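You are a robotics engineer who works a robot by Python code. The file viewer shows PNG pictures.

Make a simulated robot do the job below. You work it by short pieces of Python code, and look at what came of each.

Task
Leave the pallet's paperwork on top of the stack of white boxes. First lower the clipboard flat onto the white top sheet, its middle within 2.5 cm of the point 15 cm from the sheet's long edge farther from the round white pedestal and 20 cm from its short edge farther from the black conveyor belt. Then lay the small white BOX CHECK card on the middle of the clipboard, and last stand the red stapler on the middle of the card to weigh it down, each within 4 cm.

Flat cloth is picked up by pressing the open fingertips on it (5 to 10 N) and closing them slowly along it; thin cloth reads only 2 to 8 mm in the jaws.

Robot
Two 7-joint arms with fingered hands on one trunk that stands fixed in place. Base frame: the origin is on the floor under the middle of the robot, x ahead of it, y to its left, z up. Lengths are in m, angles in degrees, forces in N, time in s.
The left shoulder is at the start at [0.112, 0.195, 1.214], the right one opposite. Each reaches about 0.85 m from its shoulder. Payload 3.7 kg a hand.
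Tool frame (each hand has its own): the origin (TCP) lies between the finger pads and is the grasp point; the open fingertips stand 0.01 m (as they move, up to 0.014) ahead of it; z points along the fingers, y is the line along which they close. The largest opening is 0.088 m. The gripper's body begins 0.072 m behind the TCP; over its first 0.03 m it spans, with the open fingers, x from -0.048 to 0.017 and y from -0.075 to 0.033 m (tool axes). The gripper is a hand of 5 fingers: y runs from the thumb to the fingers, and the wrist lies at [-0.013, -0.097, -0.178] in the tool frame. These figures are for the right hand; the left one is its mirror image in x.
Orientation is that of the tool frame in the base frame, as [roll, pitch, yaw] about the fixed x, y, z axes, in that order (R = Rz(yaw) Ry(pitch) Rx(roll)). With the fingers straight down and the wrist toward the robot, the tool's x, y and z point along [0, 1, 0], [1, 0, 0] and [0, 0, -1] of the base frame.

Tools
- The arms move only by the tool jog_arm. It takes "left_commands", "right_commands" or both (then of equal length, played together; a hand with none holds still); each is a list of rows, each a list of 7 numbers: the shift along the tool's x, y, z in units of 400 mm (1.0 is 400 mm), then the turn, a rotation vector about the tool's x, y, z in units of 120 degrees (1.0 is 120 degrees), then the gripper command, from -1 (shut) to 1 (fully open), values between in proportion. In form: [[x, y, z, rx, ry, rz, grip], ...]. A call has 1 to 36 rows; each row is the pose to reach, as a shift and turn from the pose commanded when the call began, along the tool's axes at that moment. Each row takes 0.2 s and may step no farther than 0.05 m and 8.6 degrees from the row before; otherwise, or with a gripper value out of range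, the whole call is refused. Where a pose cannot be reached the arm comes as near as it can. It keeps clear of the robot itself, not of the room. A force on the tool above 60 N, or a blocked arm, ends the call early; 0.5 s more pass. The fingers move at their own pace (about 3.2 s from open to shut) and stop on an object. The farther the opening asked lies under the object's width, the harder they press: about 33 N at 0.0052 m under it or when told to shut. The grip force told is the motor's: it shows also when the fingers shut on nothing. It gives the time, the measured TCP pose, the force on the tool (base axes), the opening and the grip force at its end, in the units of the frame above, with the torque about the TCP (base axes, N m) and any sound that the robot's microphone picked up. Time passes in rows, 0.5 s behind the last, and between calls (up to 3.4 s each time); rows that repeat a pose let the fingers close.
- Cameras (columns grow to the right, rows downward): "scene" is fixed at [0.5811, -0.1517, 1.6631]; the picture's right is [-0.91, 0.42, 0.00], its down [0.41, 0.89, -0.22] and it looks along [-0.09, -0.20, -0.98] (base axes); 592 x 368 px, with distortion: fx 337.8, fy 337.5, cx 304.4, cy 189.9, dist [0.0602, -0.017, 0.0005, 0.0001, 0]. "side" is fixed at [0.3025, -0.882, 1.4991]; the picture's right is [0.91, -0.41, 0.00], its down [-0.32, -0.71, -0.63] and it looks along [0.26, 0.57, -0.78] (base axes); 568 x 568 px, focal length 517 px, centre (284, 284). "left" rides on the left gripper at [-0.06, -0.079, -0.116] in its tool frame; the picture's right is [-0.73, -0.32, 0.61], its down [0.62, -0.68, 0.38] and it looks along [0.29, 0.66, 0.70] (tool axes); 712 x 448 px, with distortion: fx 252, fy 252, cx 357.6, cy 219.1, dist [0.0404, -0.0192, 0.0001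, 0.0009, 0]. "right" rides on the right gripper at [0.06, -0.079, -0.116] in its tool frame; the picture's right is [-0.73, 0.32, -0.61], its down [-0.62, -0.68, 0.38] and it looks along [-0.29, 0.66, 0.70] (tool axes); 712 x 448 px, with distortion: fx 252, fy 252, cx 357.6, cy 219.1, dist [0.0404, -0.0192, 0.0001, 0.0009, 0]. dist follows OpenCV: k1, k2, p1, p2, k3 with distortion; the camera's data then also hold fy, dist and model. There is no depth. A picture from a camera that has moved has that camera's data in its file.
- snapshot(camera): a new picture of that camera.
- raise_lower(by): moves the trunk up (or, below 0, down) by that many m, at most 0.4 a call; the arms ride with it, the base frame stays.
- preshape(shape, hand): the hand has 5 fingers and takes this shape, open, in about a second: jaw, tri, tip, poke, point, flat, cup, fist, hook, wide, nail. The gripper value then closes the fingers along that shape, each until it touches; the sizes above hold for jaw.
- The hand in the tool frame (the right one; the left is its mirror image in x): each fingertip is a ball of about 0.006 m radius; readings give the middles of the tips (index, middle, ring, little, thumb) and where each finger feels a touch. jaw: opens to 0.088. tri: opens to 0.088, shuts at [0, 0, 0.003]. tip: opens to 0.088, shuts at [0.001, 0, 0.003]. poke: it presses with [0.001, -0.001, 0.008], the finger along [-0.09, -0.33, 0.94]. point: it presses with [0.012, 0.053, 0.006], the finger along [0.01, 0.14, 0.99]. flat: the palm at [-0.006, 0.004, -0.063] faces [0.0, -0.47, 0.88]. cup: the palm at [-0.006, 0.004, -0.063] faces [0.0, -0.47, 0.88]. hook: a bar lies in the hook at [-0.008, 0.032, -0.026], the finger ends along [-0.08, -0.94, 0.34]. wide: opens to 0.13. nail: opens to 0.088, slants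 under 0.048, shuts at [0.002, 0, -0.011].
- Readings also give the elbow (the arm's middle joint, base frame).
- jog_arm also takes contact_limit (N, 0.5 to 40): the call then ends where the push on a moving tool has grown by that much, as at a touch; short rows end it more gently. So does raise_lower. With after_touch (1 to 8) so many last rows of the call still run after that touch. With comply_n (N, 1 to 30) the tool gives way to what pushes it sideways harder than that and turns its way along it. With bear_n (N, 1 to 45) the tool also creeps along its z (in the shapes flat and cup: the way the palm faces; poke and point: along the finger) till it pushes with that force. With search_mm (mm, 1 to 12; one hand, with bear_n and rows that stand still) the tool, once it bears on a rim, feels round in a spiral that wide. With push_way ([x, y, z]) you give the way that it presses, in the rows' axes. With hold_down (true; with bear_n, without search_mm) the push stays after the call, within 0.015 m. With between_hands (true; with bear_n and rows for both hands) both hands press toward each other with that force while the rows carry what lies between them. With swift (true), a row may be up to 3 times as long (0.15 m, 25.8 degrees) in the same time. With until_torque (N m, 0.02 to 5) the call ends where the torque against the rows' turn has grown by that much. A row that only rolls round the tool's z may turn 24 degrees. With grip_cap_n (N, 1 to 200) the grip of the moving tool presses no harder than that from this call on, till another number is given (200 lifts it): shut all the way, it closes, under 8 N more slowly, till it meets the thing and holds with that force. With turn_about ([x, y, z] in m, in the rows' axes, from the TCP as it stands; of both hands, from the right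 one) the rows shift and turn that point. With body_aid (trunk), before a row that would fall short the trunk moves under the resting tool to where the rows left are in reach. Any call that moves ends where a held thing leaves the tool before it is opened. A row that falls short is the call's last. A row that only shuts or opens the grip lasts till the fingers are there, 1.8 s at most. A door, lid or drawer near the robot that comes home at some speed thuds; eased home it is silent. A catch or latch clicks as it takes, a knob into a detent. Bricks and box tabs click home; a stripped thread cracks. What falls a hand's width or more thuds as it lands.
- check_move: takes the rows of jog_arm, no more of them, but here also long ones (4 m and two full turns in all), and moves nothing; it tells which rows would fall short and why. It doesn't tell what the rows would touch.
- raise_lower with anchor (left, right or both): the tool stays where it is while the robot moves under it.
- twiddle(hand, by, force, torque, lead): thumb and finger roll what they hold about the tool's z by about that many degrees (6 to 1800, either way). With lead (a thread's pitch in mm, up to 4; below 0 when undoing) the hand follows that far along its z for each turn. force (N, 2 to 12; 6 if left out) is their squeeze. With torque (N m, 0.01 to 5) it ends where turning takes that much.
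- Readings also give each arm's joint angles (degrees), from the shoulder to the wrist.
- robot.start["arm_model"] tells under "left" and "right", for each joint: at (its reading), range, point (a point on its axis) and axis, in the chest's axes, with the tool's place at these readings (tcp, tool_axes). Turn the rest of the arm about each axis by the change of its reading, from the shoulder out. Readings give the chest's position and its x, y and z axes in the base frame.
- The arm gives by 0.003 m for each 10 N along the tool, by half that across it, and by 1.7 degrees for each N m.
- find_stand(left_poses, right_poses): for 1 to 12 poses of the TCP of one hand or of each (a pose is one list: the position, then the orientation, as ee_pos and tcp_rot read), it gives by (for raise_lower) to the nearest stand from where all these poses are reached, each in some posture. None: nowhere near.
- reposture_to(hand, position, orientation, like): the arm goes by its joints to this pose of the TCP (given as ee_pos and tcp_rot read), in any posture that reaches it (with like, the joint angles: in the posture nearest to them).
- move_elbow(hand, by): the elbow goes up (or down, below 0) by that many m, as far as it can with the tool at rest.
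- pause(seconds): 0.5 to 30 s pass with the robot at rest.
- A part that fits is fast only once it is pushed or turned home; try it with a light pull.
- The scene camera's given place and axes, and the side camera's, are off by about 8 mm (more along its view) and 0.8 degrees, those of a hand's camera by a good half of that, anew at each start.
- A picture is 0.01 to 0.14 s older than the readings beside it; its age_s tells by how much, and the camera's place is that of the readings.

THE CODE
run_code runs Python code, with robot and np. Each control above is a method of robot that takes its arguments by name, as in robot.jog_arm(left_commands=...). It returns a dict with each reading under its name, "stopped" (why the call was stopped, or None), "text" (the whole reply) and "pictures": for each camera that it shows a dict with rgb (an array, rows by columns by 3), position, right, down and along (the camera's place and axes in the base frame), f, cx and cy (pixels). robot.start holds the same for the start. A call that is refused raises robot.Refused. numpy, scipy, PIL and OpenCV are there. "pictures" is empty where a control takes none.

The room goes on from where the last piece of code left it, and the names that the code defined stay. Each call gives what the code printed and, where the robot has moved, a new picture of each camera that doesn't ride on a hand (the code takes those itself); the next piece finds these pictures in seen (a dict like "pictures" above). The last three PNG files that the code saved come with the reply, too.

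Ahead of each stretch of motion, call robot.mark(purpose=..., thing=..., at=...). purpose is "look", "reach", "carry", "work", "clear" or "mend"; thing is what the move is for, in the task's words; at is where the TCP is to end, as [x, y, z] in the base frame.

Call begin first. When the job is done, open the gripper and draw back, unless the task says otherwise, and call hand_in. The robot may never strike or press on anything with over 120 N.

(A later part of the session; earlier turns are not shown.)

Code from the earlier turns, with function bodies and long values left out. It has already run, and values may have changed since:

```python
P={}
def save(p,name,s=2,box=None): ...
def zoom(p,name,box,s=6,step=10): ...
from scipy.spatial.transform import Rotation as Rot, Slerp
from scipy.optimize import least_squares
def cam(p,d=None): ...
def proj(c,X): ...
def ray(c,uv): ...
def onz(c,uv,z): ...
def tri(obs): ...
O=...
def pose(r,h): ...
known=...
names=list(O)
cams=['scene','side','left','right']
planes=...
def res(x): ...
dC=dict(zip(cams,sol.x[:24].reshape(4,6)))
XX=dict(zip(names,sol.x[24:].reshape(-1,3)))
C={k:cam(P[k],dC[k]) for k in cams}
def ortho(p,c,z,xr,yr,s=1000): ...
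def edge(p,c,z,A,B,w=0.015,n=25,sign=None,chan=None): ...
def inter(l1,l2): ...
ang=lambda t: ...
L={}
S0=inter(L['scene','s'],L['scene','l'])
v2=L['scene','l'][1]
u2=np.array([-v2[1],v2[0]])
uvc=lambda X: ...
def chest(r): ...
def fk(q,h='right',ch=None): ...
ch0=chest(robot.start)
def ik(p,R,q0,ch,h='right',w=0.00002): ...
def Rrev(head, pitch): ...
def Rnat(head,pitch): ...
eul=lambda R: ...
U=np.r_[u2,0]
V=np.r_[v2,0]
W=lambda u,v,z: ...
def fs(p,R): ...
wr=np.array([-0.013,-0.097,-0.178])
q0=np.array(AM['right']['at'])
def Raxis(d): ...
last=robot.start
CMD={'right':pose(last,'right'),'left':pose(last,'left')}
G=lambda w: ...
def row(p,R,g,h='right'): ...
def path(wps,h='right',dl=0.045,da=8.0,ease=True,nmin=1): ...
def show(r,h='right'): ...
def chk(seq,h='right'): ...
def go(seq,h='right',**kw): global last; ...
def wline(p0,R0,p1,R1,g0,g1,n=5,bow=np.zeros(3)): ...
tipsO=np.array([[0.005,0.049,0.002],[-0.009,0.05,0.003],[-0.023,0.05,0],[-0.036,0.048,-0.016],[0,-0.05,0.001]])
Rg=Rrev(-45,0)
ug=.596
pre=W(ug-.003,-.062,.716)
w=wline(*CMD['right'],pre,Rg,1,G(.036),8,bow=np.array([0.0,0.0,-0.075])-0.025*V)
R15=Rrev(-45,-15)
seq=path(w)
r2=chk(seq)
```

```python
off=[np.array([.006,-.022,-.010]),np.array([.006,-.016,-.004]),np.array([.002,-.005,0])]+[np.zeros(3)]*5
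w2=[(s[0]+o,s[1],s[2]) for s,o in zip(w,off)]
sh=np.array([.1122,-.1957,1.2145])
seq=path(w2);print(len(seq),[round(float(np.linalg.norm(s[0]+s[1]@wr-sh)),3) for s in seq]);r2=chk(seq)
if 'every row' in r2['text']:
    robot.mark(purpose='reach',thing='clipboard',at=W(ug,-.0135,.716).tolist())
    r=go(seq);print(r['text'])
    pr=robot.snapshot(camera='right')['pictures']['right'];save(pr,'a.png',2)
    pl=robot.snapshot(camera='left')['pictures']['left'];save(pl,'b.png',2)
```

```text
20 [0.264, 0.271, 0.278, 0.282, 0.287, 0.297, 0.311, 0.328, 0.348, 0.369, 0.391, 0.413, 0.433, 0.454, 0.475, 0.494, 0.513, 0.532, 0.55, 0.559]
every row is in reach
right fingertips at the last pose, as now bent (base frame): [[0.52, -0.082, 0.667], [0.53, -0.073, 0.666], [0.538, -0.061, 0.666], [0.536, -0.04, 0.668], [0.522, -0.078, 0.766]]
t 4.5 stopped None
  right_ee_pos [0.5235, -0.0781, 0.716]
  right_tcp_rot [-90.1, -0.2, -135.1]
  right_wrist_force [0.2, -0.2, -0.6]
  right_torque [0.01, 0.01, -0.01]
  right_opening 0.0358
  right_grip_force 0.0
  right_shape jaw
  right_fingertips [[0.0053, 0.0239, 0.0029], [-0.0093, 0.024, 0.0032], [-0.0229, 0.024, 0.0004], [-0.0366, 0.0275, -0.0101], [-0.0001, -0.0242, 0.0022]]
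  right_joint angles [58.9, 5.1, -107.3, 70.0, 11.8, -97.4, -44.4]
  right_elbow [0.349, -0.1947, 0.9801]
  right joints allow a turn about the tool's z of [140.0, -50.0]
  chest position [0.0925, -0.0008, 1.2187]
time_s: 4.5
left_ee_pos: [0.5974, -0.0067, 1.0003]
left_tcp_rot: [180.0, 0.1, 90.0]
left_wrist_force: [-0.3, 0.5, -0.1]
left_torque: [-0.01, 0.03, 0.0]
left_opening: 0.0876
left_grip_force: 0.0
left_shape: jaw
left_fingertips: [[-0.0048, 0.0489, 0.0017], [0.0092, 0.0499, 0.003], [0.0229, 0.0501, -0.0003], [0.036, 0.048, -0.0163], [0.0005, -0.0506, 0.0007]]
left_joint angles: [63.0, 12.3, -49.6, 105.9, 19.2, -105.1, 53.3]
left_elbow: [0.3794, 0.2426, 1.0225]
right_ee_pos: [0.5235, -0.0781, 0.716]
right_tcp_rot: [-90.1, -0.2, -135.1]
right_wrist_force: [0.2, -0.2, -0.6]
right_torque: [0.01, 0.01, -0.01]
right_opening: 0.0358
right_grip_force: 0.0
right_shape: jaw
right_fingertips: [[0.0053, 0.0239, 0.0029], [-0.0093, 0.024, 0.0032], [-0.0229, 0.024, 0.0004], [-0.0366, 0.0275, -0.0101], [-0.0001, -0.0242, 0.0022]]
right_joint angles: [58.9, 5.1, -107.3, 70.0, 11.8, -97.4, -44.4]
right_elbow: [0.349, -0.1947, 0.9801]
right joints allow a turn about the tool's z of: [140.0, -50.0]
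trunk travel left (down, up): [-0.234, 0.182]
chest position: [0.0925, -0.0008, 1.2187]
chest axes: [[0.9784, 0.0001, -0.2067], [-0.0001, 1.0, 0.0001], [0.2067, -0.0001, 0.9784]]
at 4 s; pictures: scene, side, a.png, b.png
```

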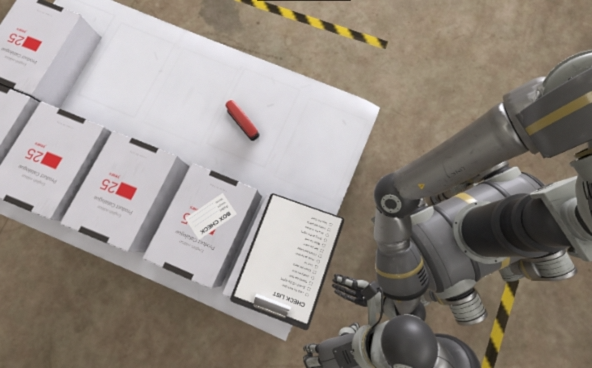

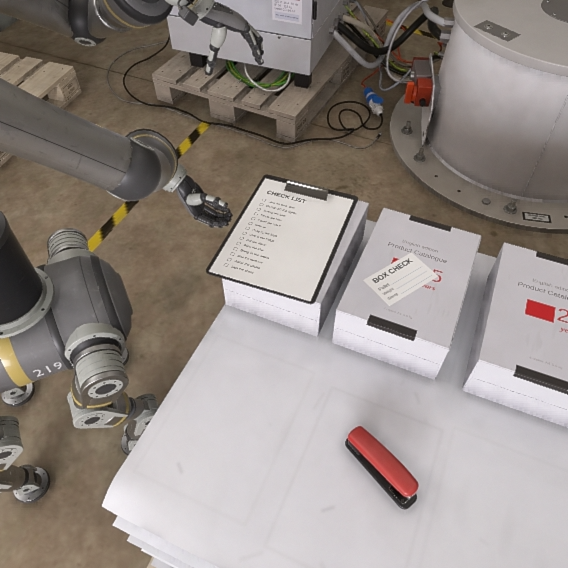

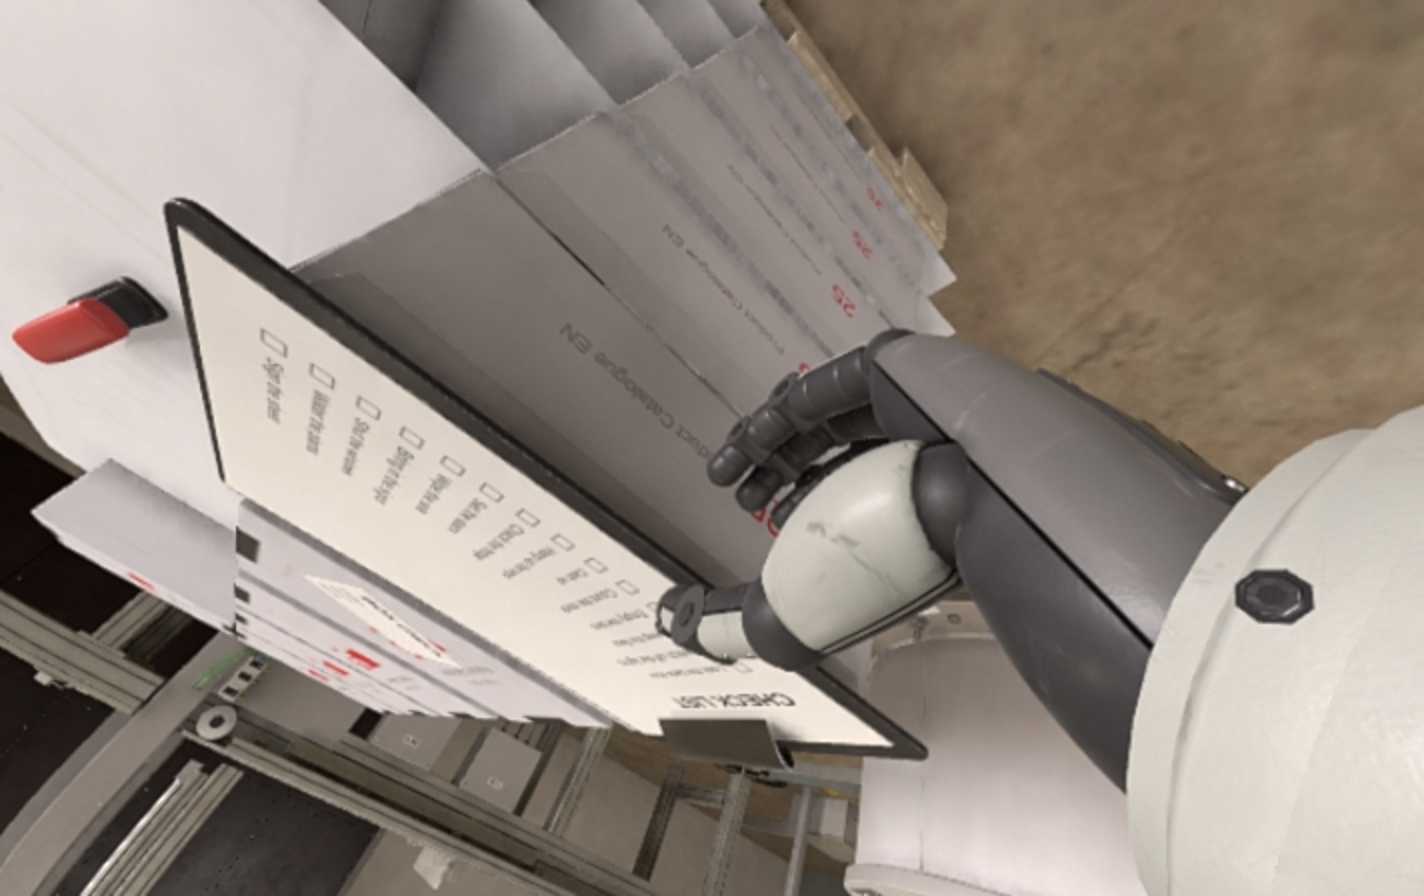

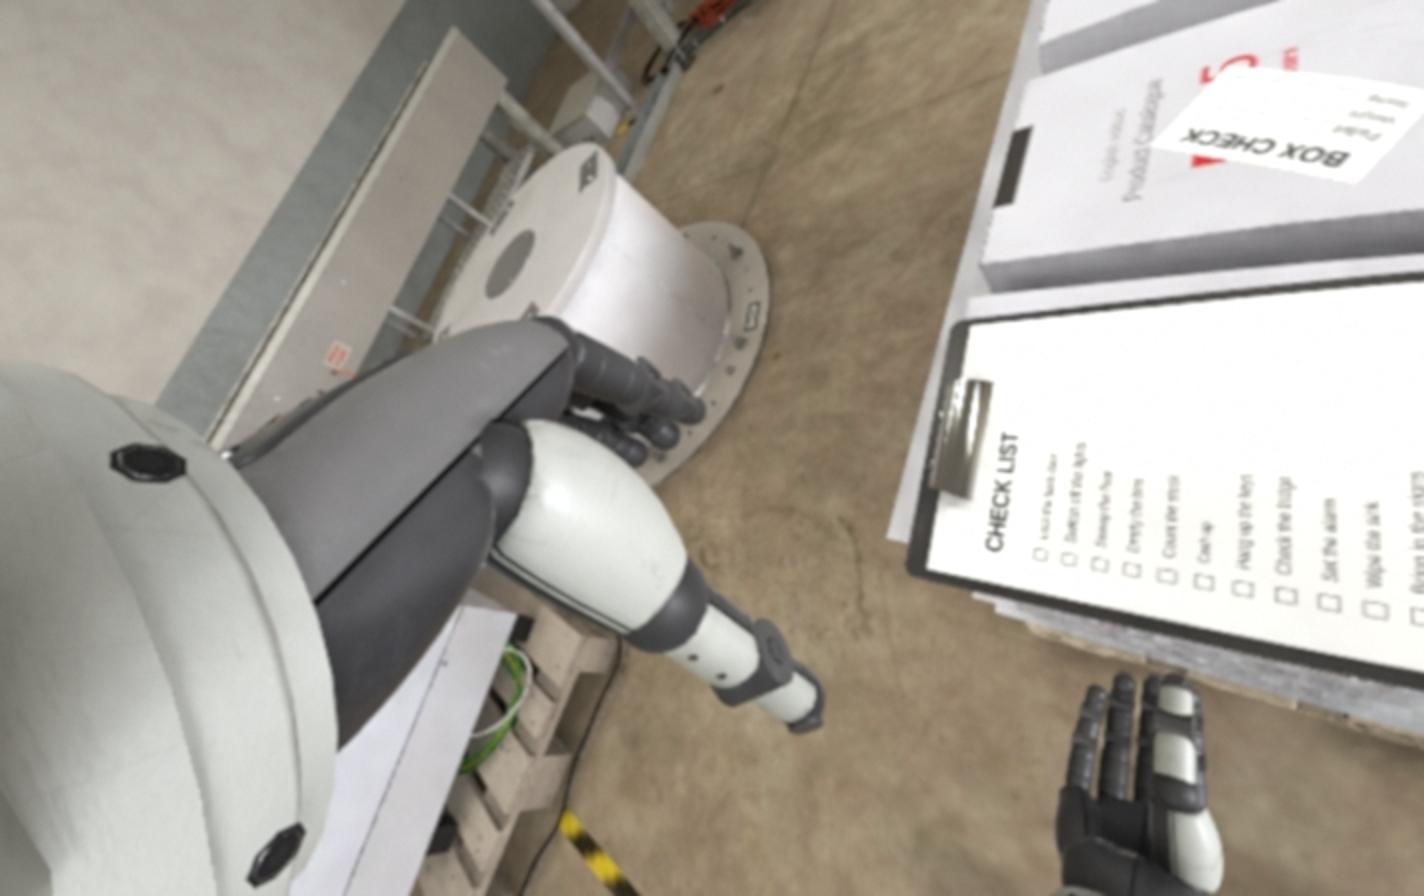

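```python
cr=cam(pr,dC['right']);pr1=pr
for n in ['pBL','pTL','pBR','b1nlb','cBL','cTR']: print(n,proj(cr,XX[n]),proj(cam(pr),XX[n]))
print('box corner top',proj(cr,XX['b1nlb']+[0,0,.112]))
p,R=pose(last,'right');T=np.array(last['right_fingertips'])@R.T+p
print(proj(C['left'],T),proj(C['side'],T),proj(C['scene'],T),proj(cr,T))
zoom(pr,'a.png',(60,60,300,280),5)
zoom(pr,'b.png',(280,200,480,400),5)
zoom(pl,'c.png',(520,300,640,420),8)
```

```text
pBL [ 87.6474 117.4839] [ 82.6585 113.1432]
pTL [446.2839 376.9504] [447.3523 376.394 ]
pBR [112.9215 244.6799] [110.1295 244.5356]
b1nlb [239.3559  87.1069] [237.4123  84.6045]
cBL [149.0038 288.4061] [147.0593 289.069 ]
cTR [230.8033 335.8108] [229.7688 336.6584]
box corner top [118.8488 150.9149]
[[594.8878 347.7899]
 [577.9734 342.7738]
 [562.8912 340.984 ]
 [548.1839 345.8586]
 [588.8499 344.7915]] [[225.5533 223.6393]
 [228.4671 219.3297]
 [229.8718 214.9996]
 [228.2631 211.0138]
 [224.3553 205.5815]] [[335.759  274.5529]
 [333.9929 279.5719]
 [333.3828 284.6748]
 [335.276  290.7412]
 [336.8127 277.2721]] [[358.2402 237.3737]
 [373.4583 250.3567]
 [390.0052 260.8416]
 [415.7198 264.4357]
 [337.3061 307.6507]]
at 4 s; pictures: a.png, b.png, c.png
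```

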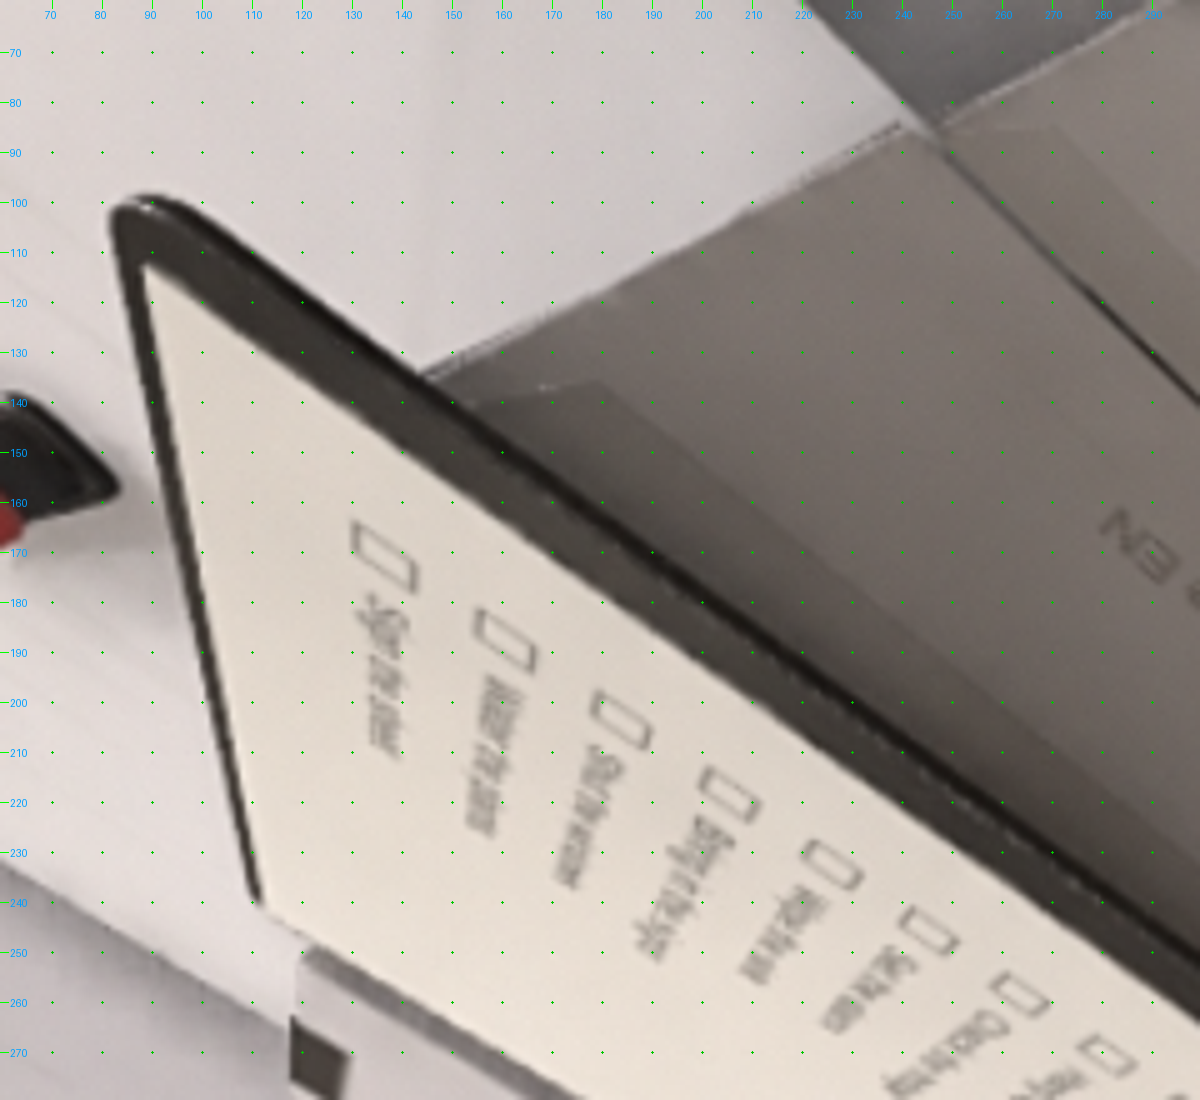

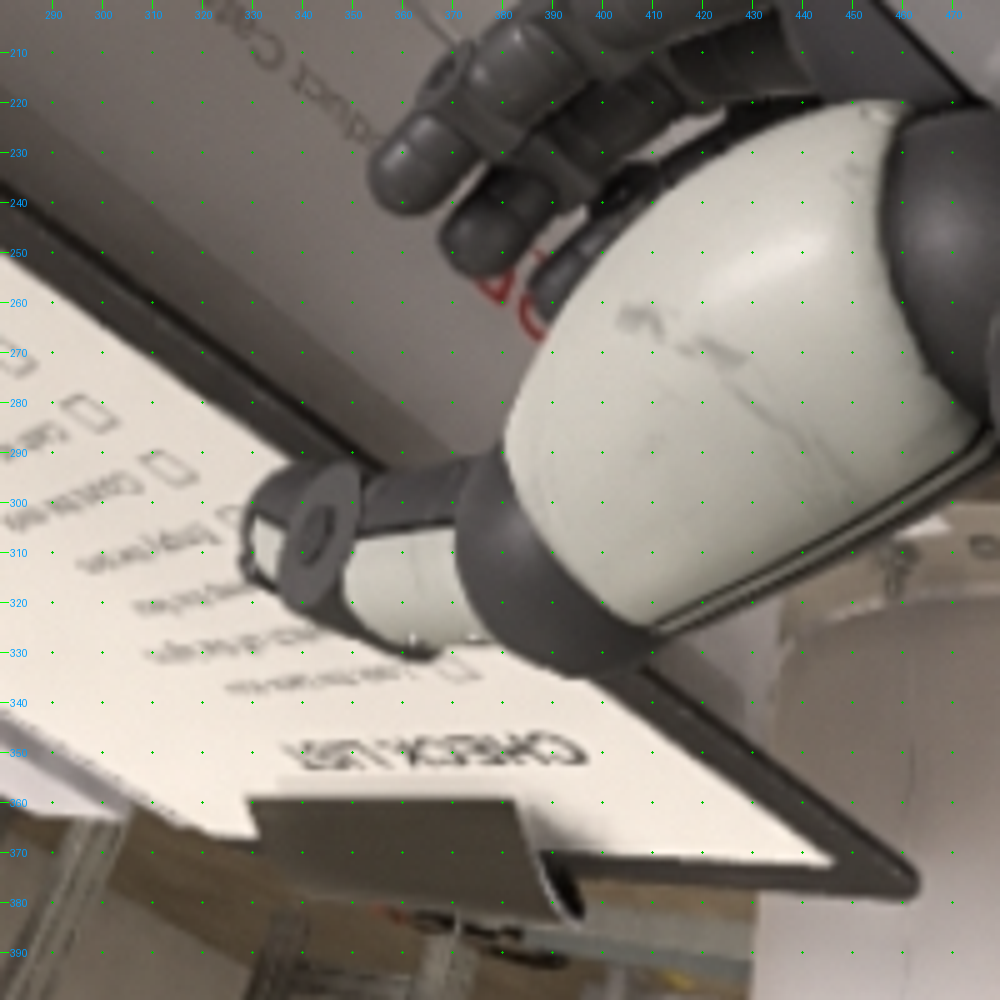

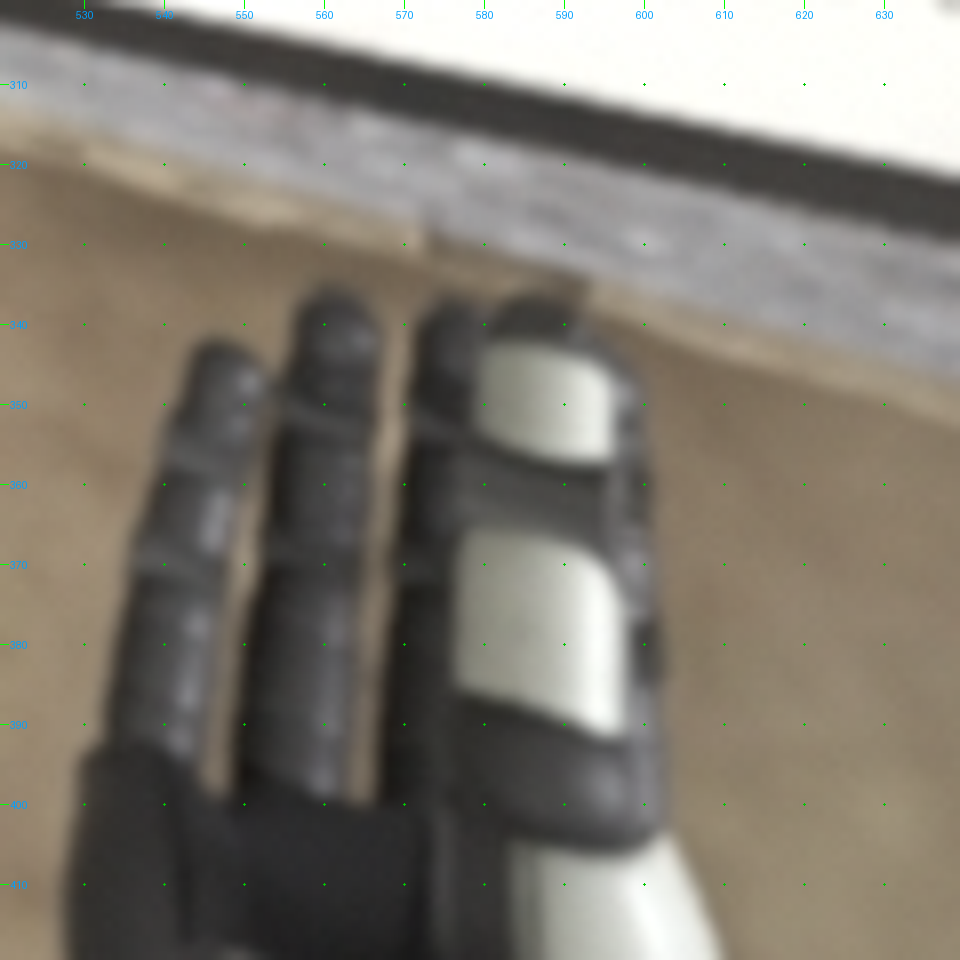

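```python
PV={k:(P[k],k) for k in cams};PV['r1']=(pr1,'right')
O['pBL']['r1']=(87.7,111.7);O['pTL']['r1']=(447,372.3);O['pBR']['r1']=(113,241);O['b1nlb']['r1']=(240.5,84.7)
known+=[('left',T[2],(561.5,340.7),1.),('left',T[3],(547.7,346.5),1.),('left',T[1],(576.3,342.5),1.),('r1',T[0],(361.5,234.5),1.5),('r1',T[1],(375.5,247),1.5)]
def BA():
    global dC,XX,C,names
    names=list(O)
    X0=np.array([tri([(cam(PV[k][0],dC[PV[k][1]]),uv) for k,uv in O[n].items()]) for n in names])
    def res(x):
        d=x[:24].reshape(4,6);X=x[24:].reshape(-1,3);r=[]
        Cc={k:cam(pv[0],d[cams.index(pv[1])]) for k,pv in PV.items()}
        for i,k in enumerate(cams):
            s=1 if i<2 else .6
            r+=list(d[i,:3]/(np.array([.004,.004,.008])*s))+list(d[i,3:]/(np.radians(.5)*s))
        for n,Xi in zip(names,X):
            for k,uv in O[n].items(): r+=list((proj(Cc[k],Xi)-uv)/0.6)
        for k,Xk,uv,s in known: r+=list((proj(Cc[k],Xk)-uv)/s)
        for pl_ in planes.values():
            z=np.array([X[names.index(n),2] for n in pl_]); r+=list((z-z.mean())/0.001)
        return np.array(r)
    sol=least_squares(res,np.r_[np.array([dC[k] for k in cams]).ravel(),X0.ravel()],loss='soft_l1',x_scale=.001)
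    dC=dict(zip(cams,sol.x[:24].reshape(4,6)));XX=dict(zip(names,sol.x[24:].reshape(-1,3)))
    C={k:cam(pv[0],dC[pv[1]]) for k,pv in PV.items()}
    for k in cams: print(k,dC[k][:3],np.degrees(dC[k][3:]))
    for n in names: print(n,XX[n],uvc(XX[n]),[ (k,np.round(proj(C[k],XX[n])-uv,1).tolist()) for k,uv in O[n].items()])
    print([(k,np.round(proj(C[k],Xk)-uv,1).tolist()) for k,Xk,uv,s in known])
BA()
```

```text
scene [ 0.0009  0.0005 -0.0162] [-0.3183 -0.3079  0.4428]
side [-0.0007 -0.0021  0.0086] [-0.1286 -0.1248  0.049 ]
left [-0.0007  0.0016 -0.    ] [-0.2297 -0.0471  0.0548]
right [-0.001  -0.0008 -0.0022] [-0.2222 -0.0193 -0.1871]
pTL [ 0.6489 -0.0068  0.7161] [ 0.7326 -0.0302] [('scene', [-0.0, 0.2]), ('side', [0.1, 0.2]), ('left', [-0.0, 0.3]), ('r1', [-0.1, 0.1])]
pTR [ 0.7987 -0.1567  0.7162] [0.7437 0.1814] [('scene', [0.0, -0.0]), ('side', [0.5, 0.1]), ('left', [0.3, -0.1]), ('right', [-0.5, -0.4])]
pBL [ 0.4385 -0.2179  0.7166] [ 0.435  -0.0141] [('scene', [-0.0, -0.9]), ('side', [-0.0, 0.3]), ('right', [-0.1, -0.2]), ('r1', [0.1, -0.0])]
pBR [ 0.5878 -0.3662  0.7161] [0.4468 0.196 ] [('scene', [0.5, 0.0]), ('side', [-0.1, 0.2]), ('right', [0.0, 0.3]), ('r1', [0.1, 0.5])]
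cTL [ 0.7046 -0.3609  0.713 ] [0.5371 0.2702] [('scene', [0.6, 0.2]), ('side', [-0.1, 0.0]), ('left', [-0.2, -0.1]), ('right', [0.3, 0.5])]
cTR [ 0.8301 -0.3388  0.7127] [0.6452 0.3378] [('scene', [-0.4, 0.2]), ('side', [-0.2, -0.3]), ('left', [0.1, 0.3]), ('right', [0.7, 0.2])]
cBL [ 0.7188 -0.4352  0.7129] [0.4979 0.3349] [('scene', [-0.1, -0.1]), ('side', [0.1, -0.1]), ('right', [-0.3, 0.2])]
cBR [ 0.8422 -0.4126  0.7131] [0.6048 0.4007] [('scene', [-0.1, -0.5]), ('side', [0.2, -0.0]), ('left', [-0.0, 0.4])]
b2nl [ 0.624  -0.4008  0.7124] [0.4506 0.246 ] [('scene', [0.0, 0.0]), ('side', [-0.2, -0.2]), ('right', [0.4, 0.0])]
b2fl [ 0.8469 -0.2012  0.7125] [0.7498 0.2467] [('scene', [-0.4, 0.3]), ('side', [-0.3, -0.1]), ('left', [0.3, -0.4]), ('right', [-0.4, -0.1])]
b2fr [ 0.9889 -0.3576  0.7128] [0.7506 0.458 ] [('side', [0.1, 0.1]), ('right', [-0.3, -0.1]), ('left', [0.0, -0.1])]
b2nr [ 0.7642 -0.5578  0.7127] [0.4497 0.4565] [('side', [0.0, -0.1]), ('right', [0.0, 0.2])]
b1fr [ 0.8246 -0.1749  0.7129] [0.7507 0.2123] [('scene', [0.1, 0.1]), ('side', [-0.2, 0.0]), ('left', [-0.2, -0.1]), ('right', [0.0, 0.3])]
b1nr [ 0.6033 -0.3771  0.7126] [0.451  0.2145] [('side', [-0.2, 0.6]), ('right', [0.2, -1.1])]
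b1nlb [ 0.4613 -0.2224  0.6002] [0.449  0.0045] [('side', [0.3, -0.1]), ('right', [0.1, -0.2]), ('r1', [-0.0, -0.2])]
b1nrb [ 0.6031 -0.3786  0.6006] [0.4498 0.2155] [('side', [0.2, 0.3]), ('right', [-0.4, -0.1])]
b2nlb [ 0.6241 -0.4022  0.6002] [0.4497 0.2471] [('scene', [0.1, 0.3]), ('side', [-0.0, -0.2]), ('right', [0.3, 0.4])]
m1 [ 0.2662 -0.5183  0.6001] [0.106 0.094] [('scene', [0.0, -0.1]), ('side', [-0.1, -0.0]), ('right', [0.1, -0.1])]
m2 [ 0.4678 -0.6841  0.6002] [0.1448 0.352 ] [('scene', [0.1, -0.0]), ('side', [0.0, -0.0])]
sc [ 0.1277 -0.5196  0.5857] [0.0021 0.0022] [('scene', [-0.2, 0.0]), ('side', [-0.1, -0.0])]
sf [0.7335 0.0238 0.6058] [0.816  0.0036] [('scene', [-0.1, -0.2]), ('left', [-0.1, 0.1])]
[('side', [-0.1, -0.4]), ('side', [-0.1, -0.3]), ('side', [1.1, -1.0]), ('side', [0.3, -0.1]), ('scene', [0.3, -0.1]), ('scene', [-0.5, 0.2]), ('scene', [0.7, 0.0]), ('left', [-1.3, 0.7]), ('left', [-0.8, 0.0]), ('left', [-0.4, 0.5]), ('right', [1.3, -2.6]), ('right', [1.2, -2.9]), ('right', [0.1, -2.6]), ('left', [0.4, -0.0]), ('left', [-0.4, -1.0]), ('left', [0.6, -0.0]), ('r1', [-2.1, 0.5]), ('r1', [-0.9, 1.0])]
at 4 s; pictures: none, as the robot has not moved
```

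```python
zs=0.6001;zb=0.7125
pg=W(ug,-.0118,.7148)
seq=path([(pg,Rg,G(.02))],dl=0.015)
seq+=[(pg,Rg,-1.)]*3
r=go(seq)
pr=robot.snapshot(camera='right')['pictures']['right'];save(pr,'a.png',2)
pl=robot.snapshot(camera='left')['pictures']['left'];zoom(pl,'b.png',(480,230,680,420),5)
```

```text
t 7.8 stopped None
  right_ee_pos [0.5575, -0.1122, 0.7143]
  right_tcp_rot [-90.1, -0.3, -135.3]
  right_wrist_force [0.4, 0.2, 0.2]
  right_mean force [-0.33, -0.06, 0.13]
  right_torque [-0.1, 0.09, -0.12]
  right_opening 0.0002
  right_grip_force 32.7
  right_shape jaw
  right_fingertips [[0.0047, 0.0, 0.0029], [-0.0109, 0.0013, 0.0014], [-0.0226, 0.0008, 0.0005], [-0.0357, 0.0005, -0.0107], [0.0001, -0.0101, 0.0014]]
  right_touch [[0.0051, -0.0023, 0.0026], [-0.0108, -0.003, 0.0016], [-0.0225, -0.0029, -0.0008], [-0.0352, -0.0032, -0.0099], [-0.0001, -0.0067, 0.0008]]
  right_joint angles [60.8, 8.3, -106.5, 67.7, 12.1, -91.9, -46.9]
  right_elbow [0.3573, -0.2145, 0.9917]
  right joints allow a turn about the tool's z of [130.0, -40.0]
  chest position [0.0926, -0.0007, 1.2187]
at 8 s; pictures: scene, side, a.png, b.png
```

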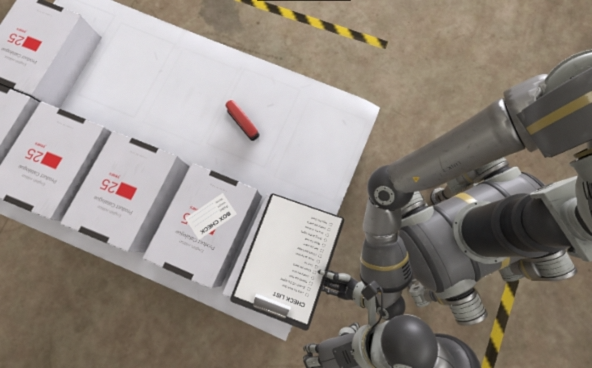

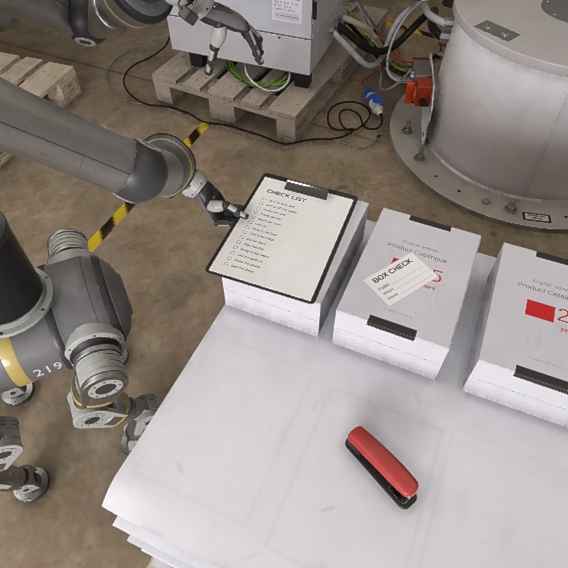

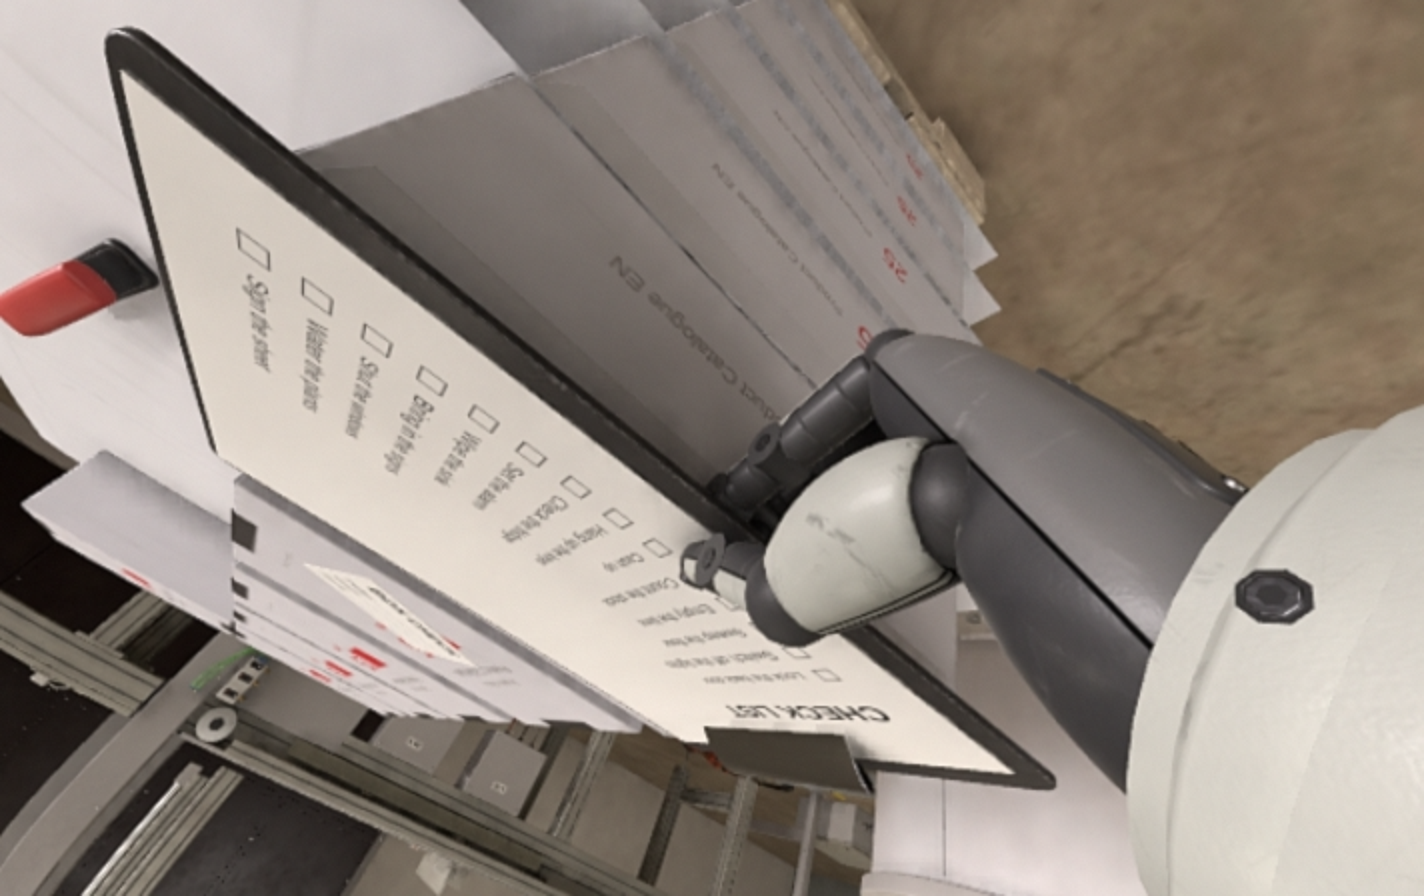

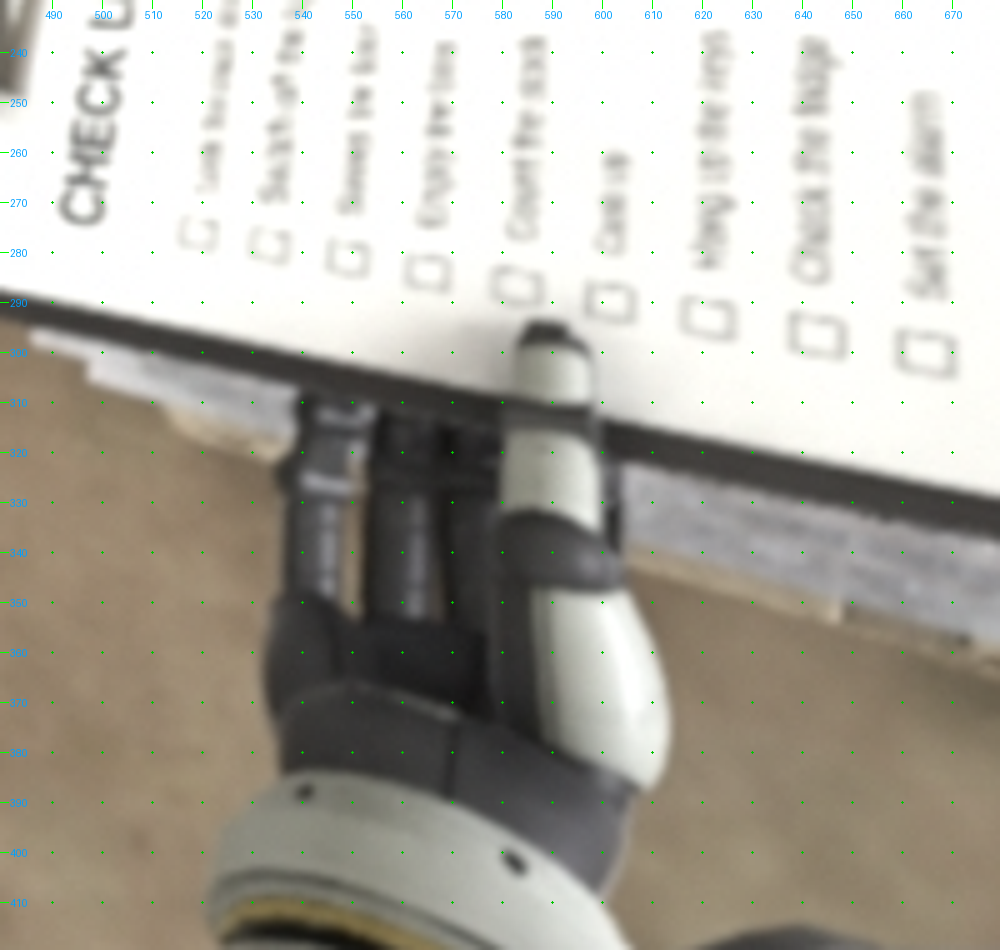

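```python
robot.mark(purpose='carry',thing='clipboard',at=W(.157,-.013,.598).tolist())
r=go(path([(pg+np.array([0,0,.045]),Rrev(-45,-3),-1.)],dl=0.012))
pr=robot.snapshot(camera='right')['pictures']['right'];save(pr,'a.png',2)
ps=robot.snapshot(camera='side')['pictures']['side'];zoom(ps,'b.png',(170,130,400,350),5)
```

```text
t 9.3 stopped None
  right_ee_pos [0.5573, -0.1121, 0.7594]
  right_tcp_rot [-87.2, 0.0, -134.9]
  right_wrist_force [0.6, -0.9, -2.3]
  right_torque [0.15, 0.22, 0.01]
  right_opening 0.0002
  right_grip_force 33.1
  right_shape jaw
  right_fingertips [[0.0051, 0.0013, 0.003], [-0.0109, 0.0013, 0.0014], [-0.0238, -0.0001, -0.0006], [-0.0346, -0.0008, -0.0115], [0.001, -0.0097, 0.0009]]
  right_touch [[0.0042, -0.0019, 0.0036], [-0.0117, -0.0031, 0.0039], [-0.0233, -0.0044, 0.0008], None, [0.001, -0.0076, -0.0004]]
  right_joint angles [64.8, 11.1, -107.3, 77.6, 12.5, -99.6, -46.5]
  right_elbow [0.373, -0.2299, 1.0052]
  right joints allow a turn about the tool's z of [150.0, -60.0]
  chest position [0.0929, -0.0008, 1.2184]
at 9 s; pictures: scene, side, a.png, b.png
```

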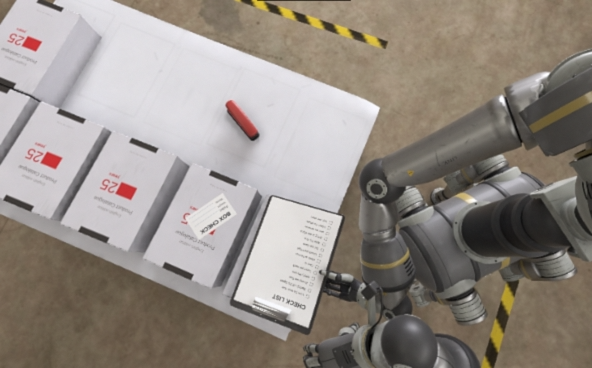

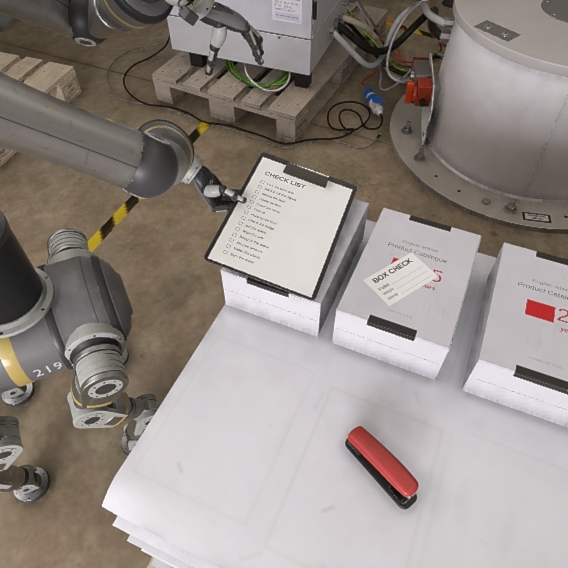

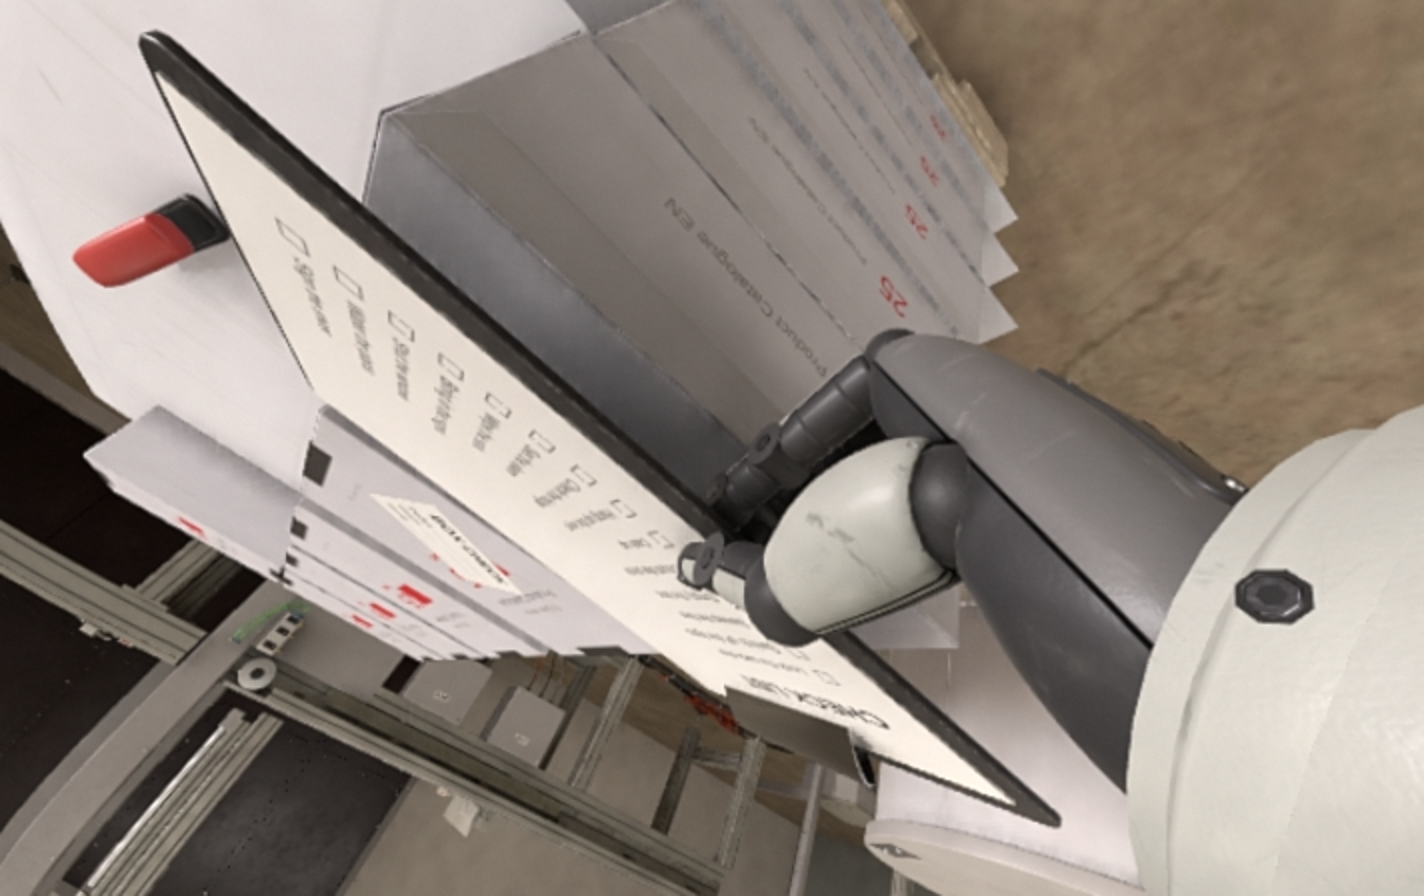

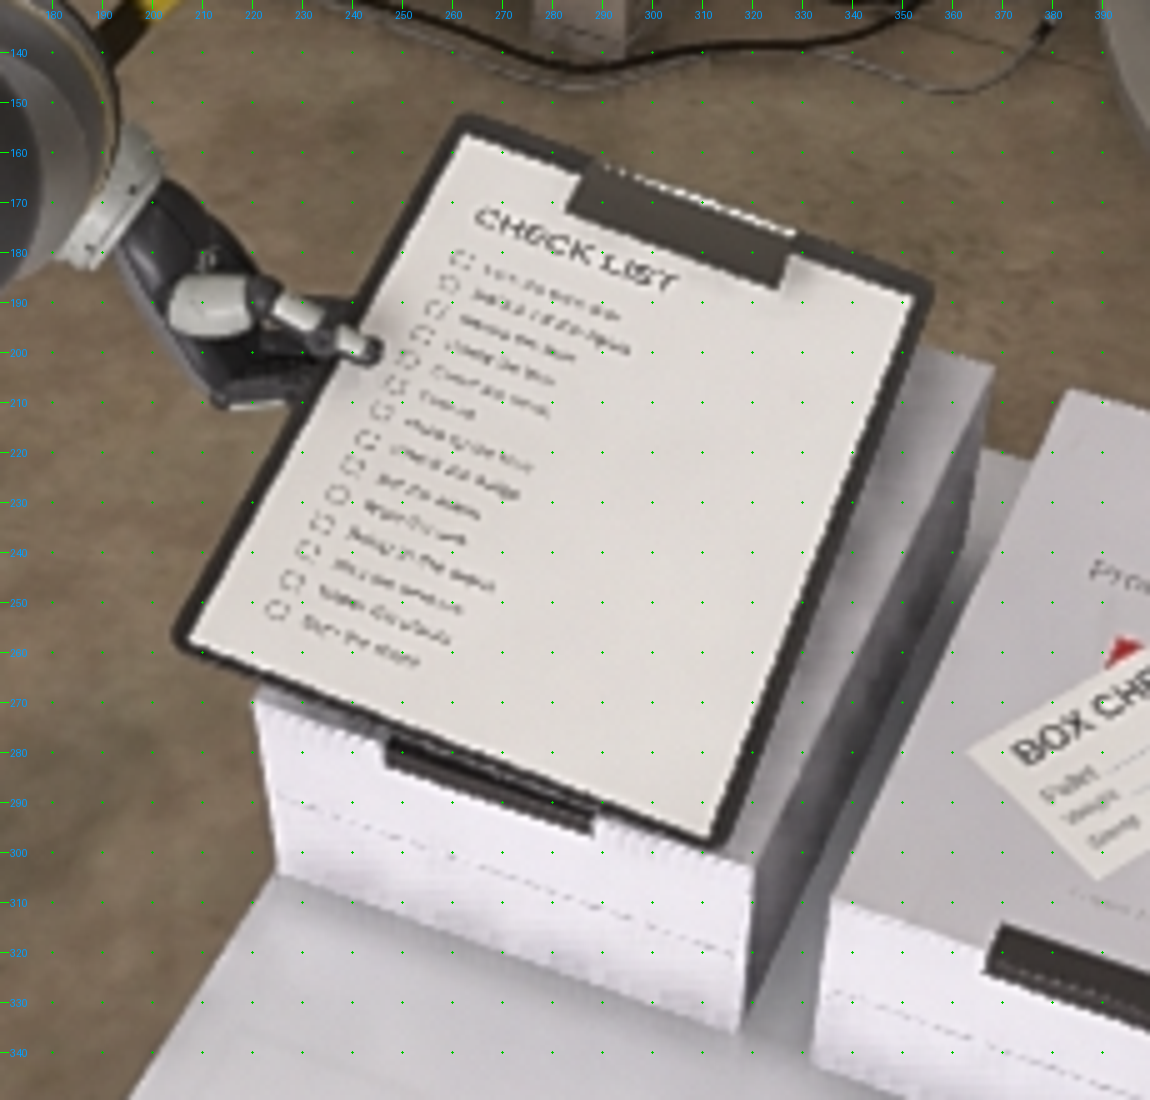

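```python
PM={'TL':(-.105,.1445,0),'TR':(.105,.1445,0),'BL':(-.105,-.1525,0),'BR':(.105,-.1525,0)}
def fitrigid(M,obs,p0,R0):
    def f(x):
        R=Rot.from_rotvec(x[3:]).as_matrix()@R0
        return np.concatenate([proj(c,x[:3]+R@np.array(M[k]))-uv for c,k,uv in obs])
    s=least_squares(f,np.r_[p0,0,0,0],x_scale=.01);print('res',np.round(s.fun,1))
    return s.x[:3],Rot.from_rotvec(s.x[3:]).as_matrix()@R0
Rz=lambda a:Rot.from_euler('z',a,degrees=True).as_matrix()
cr=cam(pr,dC['right']);cs=C['side']
pb,Rb=fitrigid(PM,[(cs,'TL',(262.3,156)),(cs,'TR',(352.5,189.5)),(cs,'BL',(207,257)),(cs,'BR',(311.3,296.5)),(cr,'BL',(77.5,35.5)),(cr,'TL',(507.5,402)),(cr,'BR',(157,194))],np.array([.62,-.18,.74]),Rz(-45))
print(pb,uvc(pb),eul(Rb))
for k in PM: print(k,pb+Rb@PM[k])
```

```text
res [ 0.2 -0.3 -0.7 -0.5 -0.  -1.2 -0.9 -0.7 -0.2 -0.7 -1.2 -0.4  1.4  1.6]
[ 0.6212 -0.1797  0.75  ] [0.5964 0.0798] [3.4502628965254196, 10.525581002963884, -43.22168385307316]
TL [ 0.6459 -0.005   0.7778]
TR [ 0.7964 -0.1464  0.7394]
BL [ 0.4405 -0.2188  0.7602]
BR [ 0.591  -0.3602  0.7218]
at 9 s; pictures: none, as the robot has not moved
```

```python
for k in ['scene','side','right']: L[k,'s']=edge(P[k],C[k],zs,(0.2,-0.455),(0.41,-0.268))
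for k,A,B in [('scene',(0.24,-0.64),(0.55,-0.99)),('right',(0.24,-0.64),(0.5,-0.935))]: L[k,'l']=edge(P[k],C[k],zs,A,B)
print({k:uvc(l[0]) for k,l in L.items()})
S0=S0+u2*np.mean([uvc(L[k,'l'][0])[0] for k in ['scene','right']])+v2*np.mean([uvc(L[k,'s'][0])[1] for k in ['scene','side','right']])
goal=W(.15,.2,zs);print('goal',goal)
p,R=CMD['right'];relR=R.T@Rb;relp=R.T@(pb-p);print(relp)
Rs=Rz(-48)@relR.T;print(eul(Rs),Rs@relp)
du=(Rs@relp)@U
ut=.153-du
wps=[(W(.55,-.0135,.768),Slerp([0,1],Rot.from_matrix([R,Rs]))(.65).as_matrix(),-1.),(W(.44,-.014,.768),Rs,-1.),(W(.26,-.0145,.752),Rs,-1.),(W(ut+.025,-.0145,.70),Rs,-1.),(W(ut,-.0145,.622),Rs,-1.)]
seq=path(wps,dl=.024,da=2.5);print(len(seq));r2=chk(seq+[(W(ut,-.0145,.596),Rs,-1.),(W(ut,-.05,.60),Rs,-1.)])
if 'every row' in r2['text']:
    r=go(seq)
    pr=robot.snapshot(camera='right')['pictures']['right'];save(pr,'a.png',2)
    ps=robot.snapshot(camera='side')['pictures']['side'];zoom(ps,'b.png',(50,300,330,568),4)
    pc=robot.snapshot(camera='scene')['pictures']['scene'];zoom(pc,'c.png',(260,60,430,220),6)
```

```text
{('scene', 's'): array([0.2397, 0.0003]), ('side', 's'): array([0.2397, 0.001 ]), ('right', 's'): array([0.2397, 0.0007]), ('scene', 'l'): array([-0.0022,  0.4005]), ('right', 'l'): array([-0.0042,  0.3633])}
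goal [ 0.3679 -0.5704  0.6001]
[0.0044 0.0146 0.0908]
[-76.37401183535303, -3.1238525822007497, -139.75098649514604] [ 0.0562 -0.0726  0.0075]
24
every row is in reach
right fingertips at the last pose, as now bent (base frame): [[0.204, -0.384, 0.6], [0.215, -0.372, 0.598], [0.224, -0.363, 0.598], [0.225, -0.347, 0.596], [0.205, -0.377, 0.61]]
t 16.0 stopped None
  right_ee_pos [0.2301, -0.4043, 0.6214]
  right_tcp_rot [-76.2, -3.1, -139.5]
  right_wrist_force [0.8, -0.3, -2.7]
  right_torque [0.17, 0.16, -0.04]
  right_opening 0.0002
  right_grip_force 33.0
  right_shape jaw
  right_fingertips [[0.0051, 0.0013, 0.003], [-0.0088, 0.0009, 0.0022], [-0.0236, -0.0004, 0.001], [-0.0346, -0.0008, -0.0115], [0.0001, -0.0094, 0.0003]]
  right_touch [[0.0057, -0.0022, 0.003], [-0.009, -0.0026, 0.003], [-0.0233, -0.0035, 0.0022], None, [-0.0002, -0.0067, -0.0001]]
  right_joint angles [-11.2, 33.9, -47.4, 75.2, -61.2, -77.8, -38.7]
  right_elbow [0.0154, -0.3592, 0.9398]
  right joints allow a turn about the tool's z of [90.0, -50.0]
  chest position [0.0928, -0.0009, 1.2185]
at 16 s; pictures: scene, side, a.png, b.png, c.png
```

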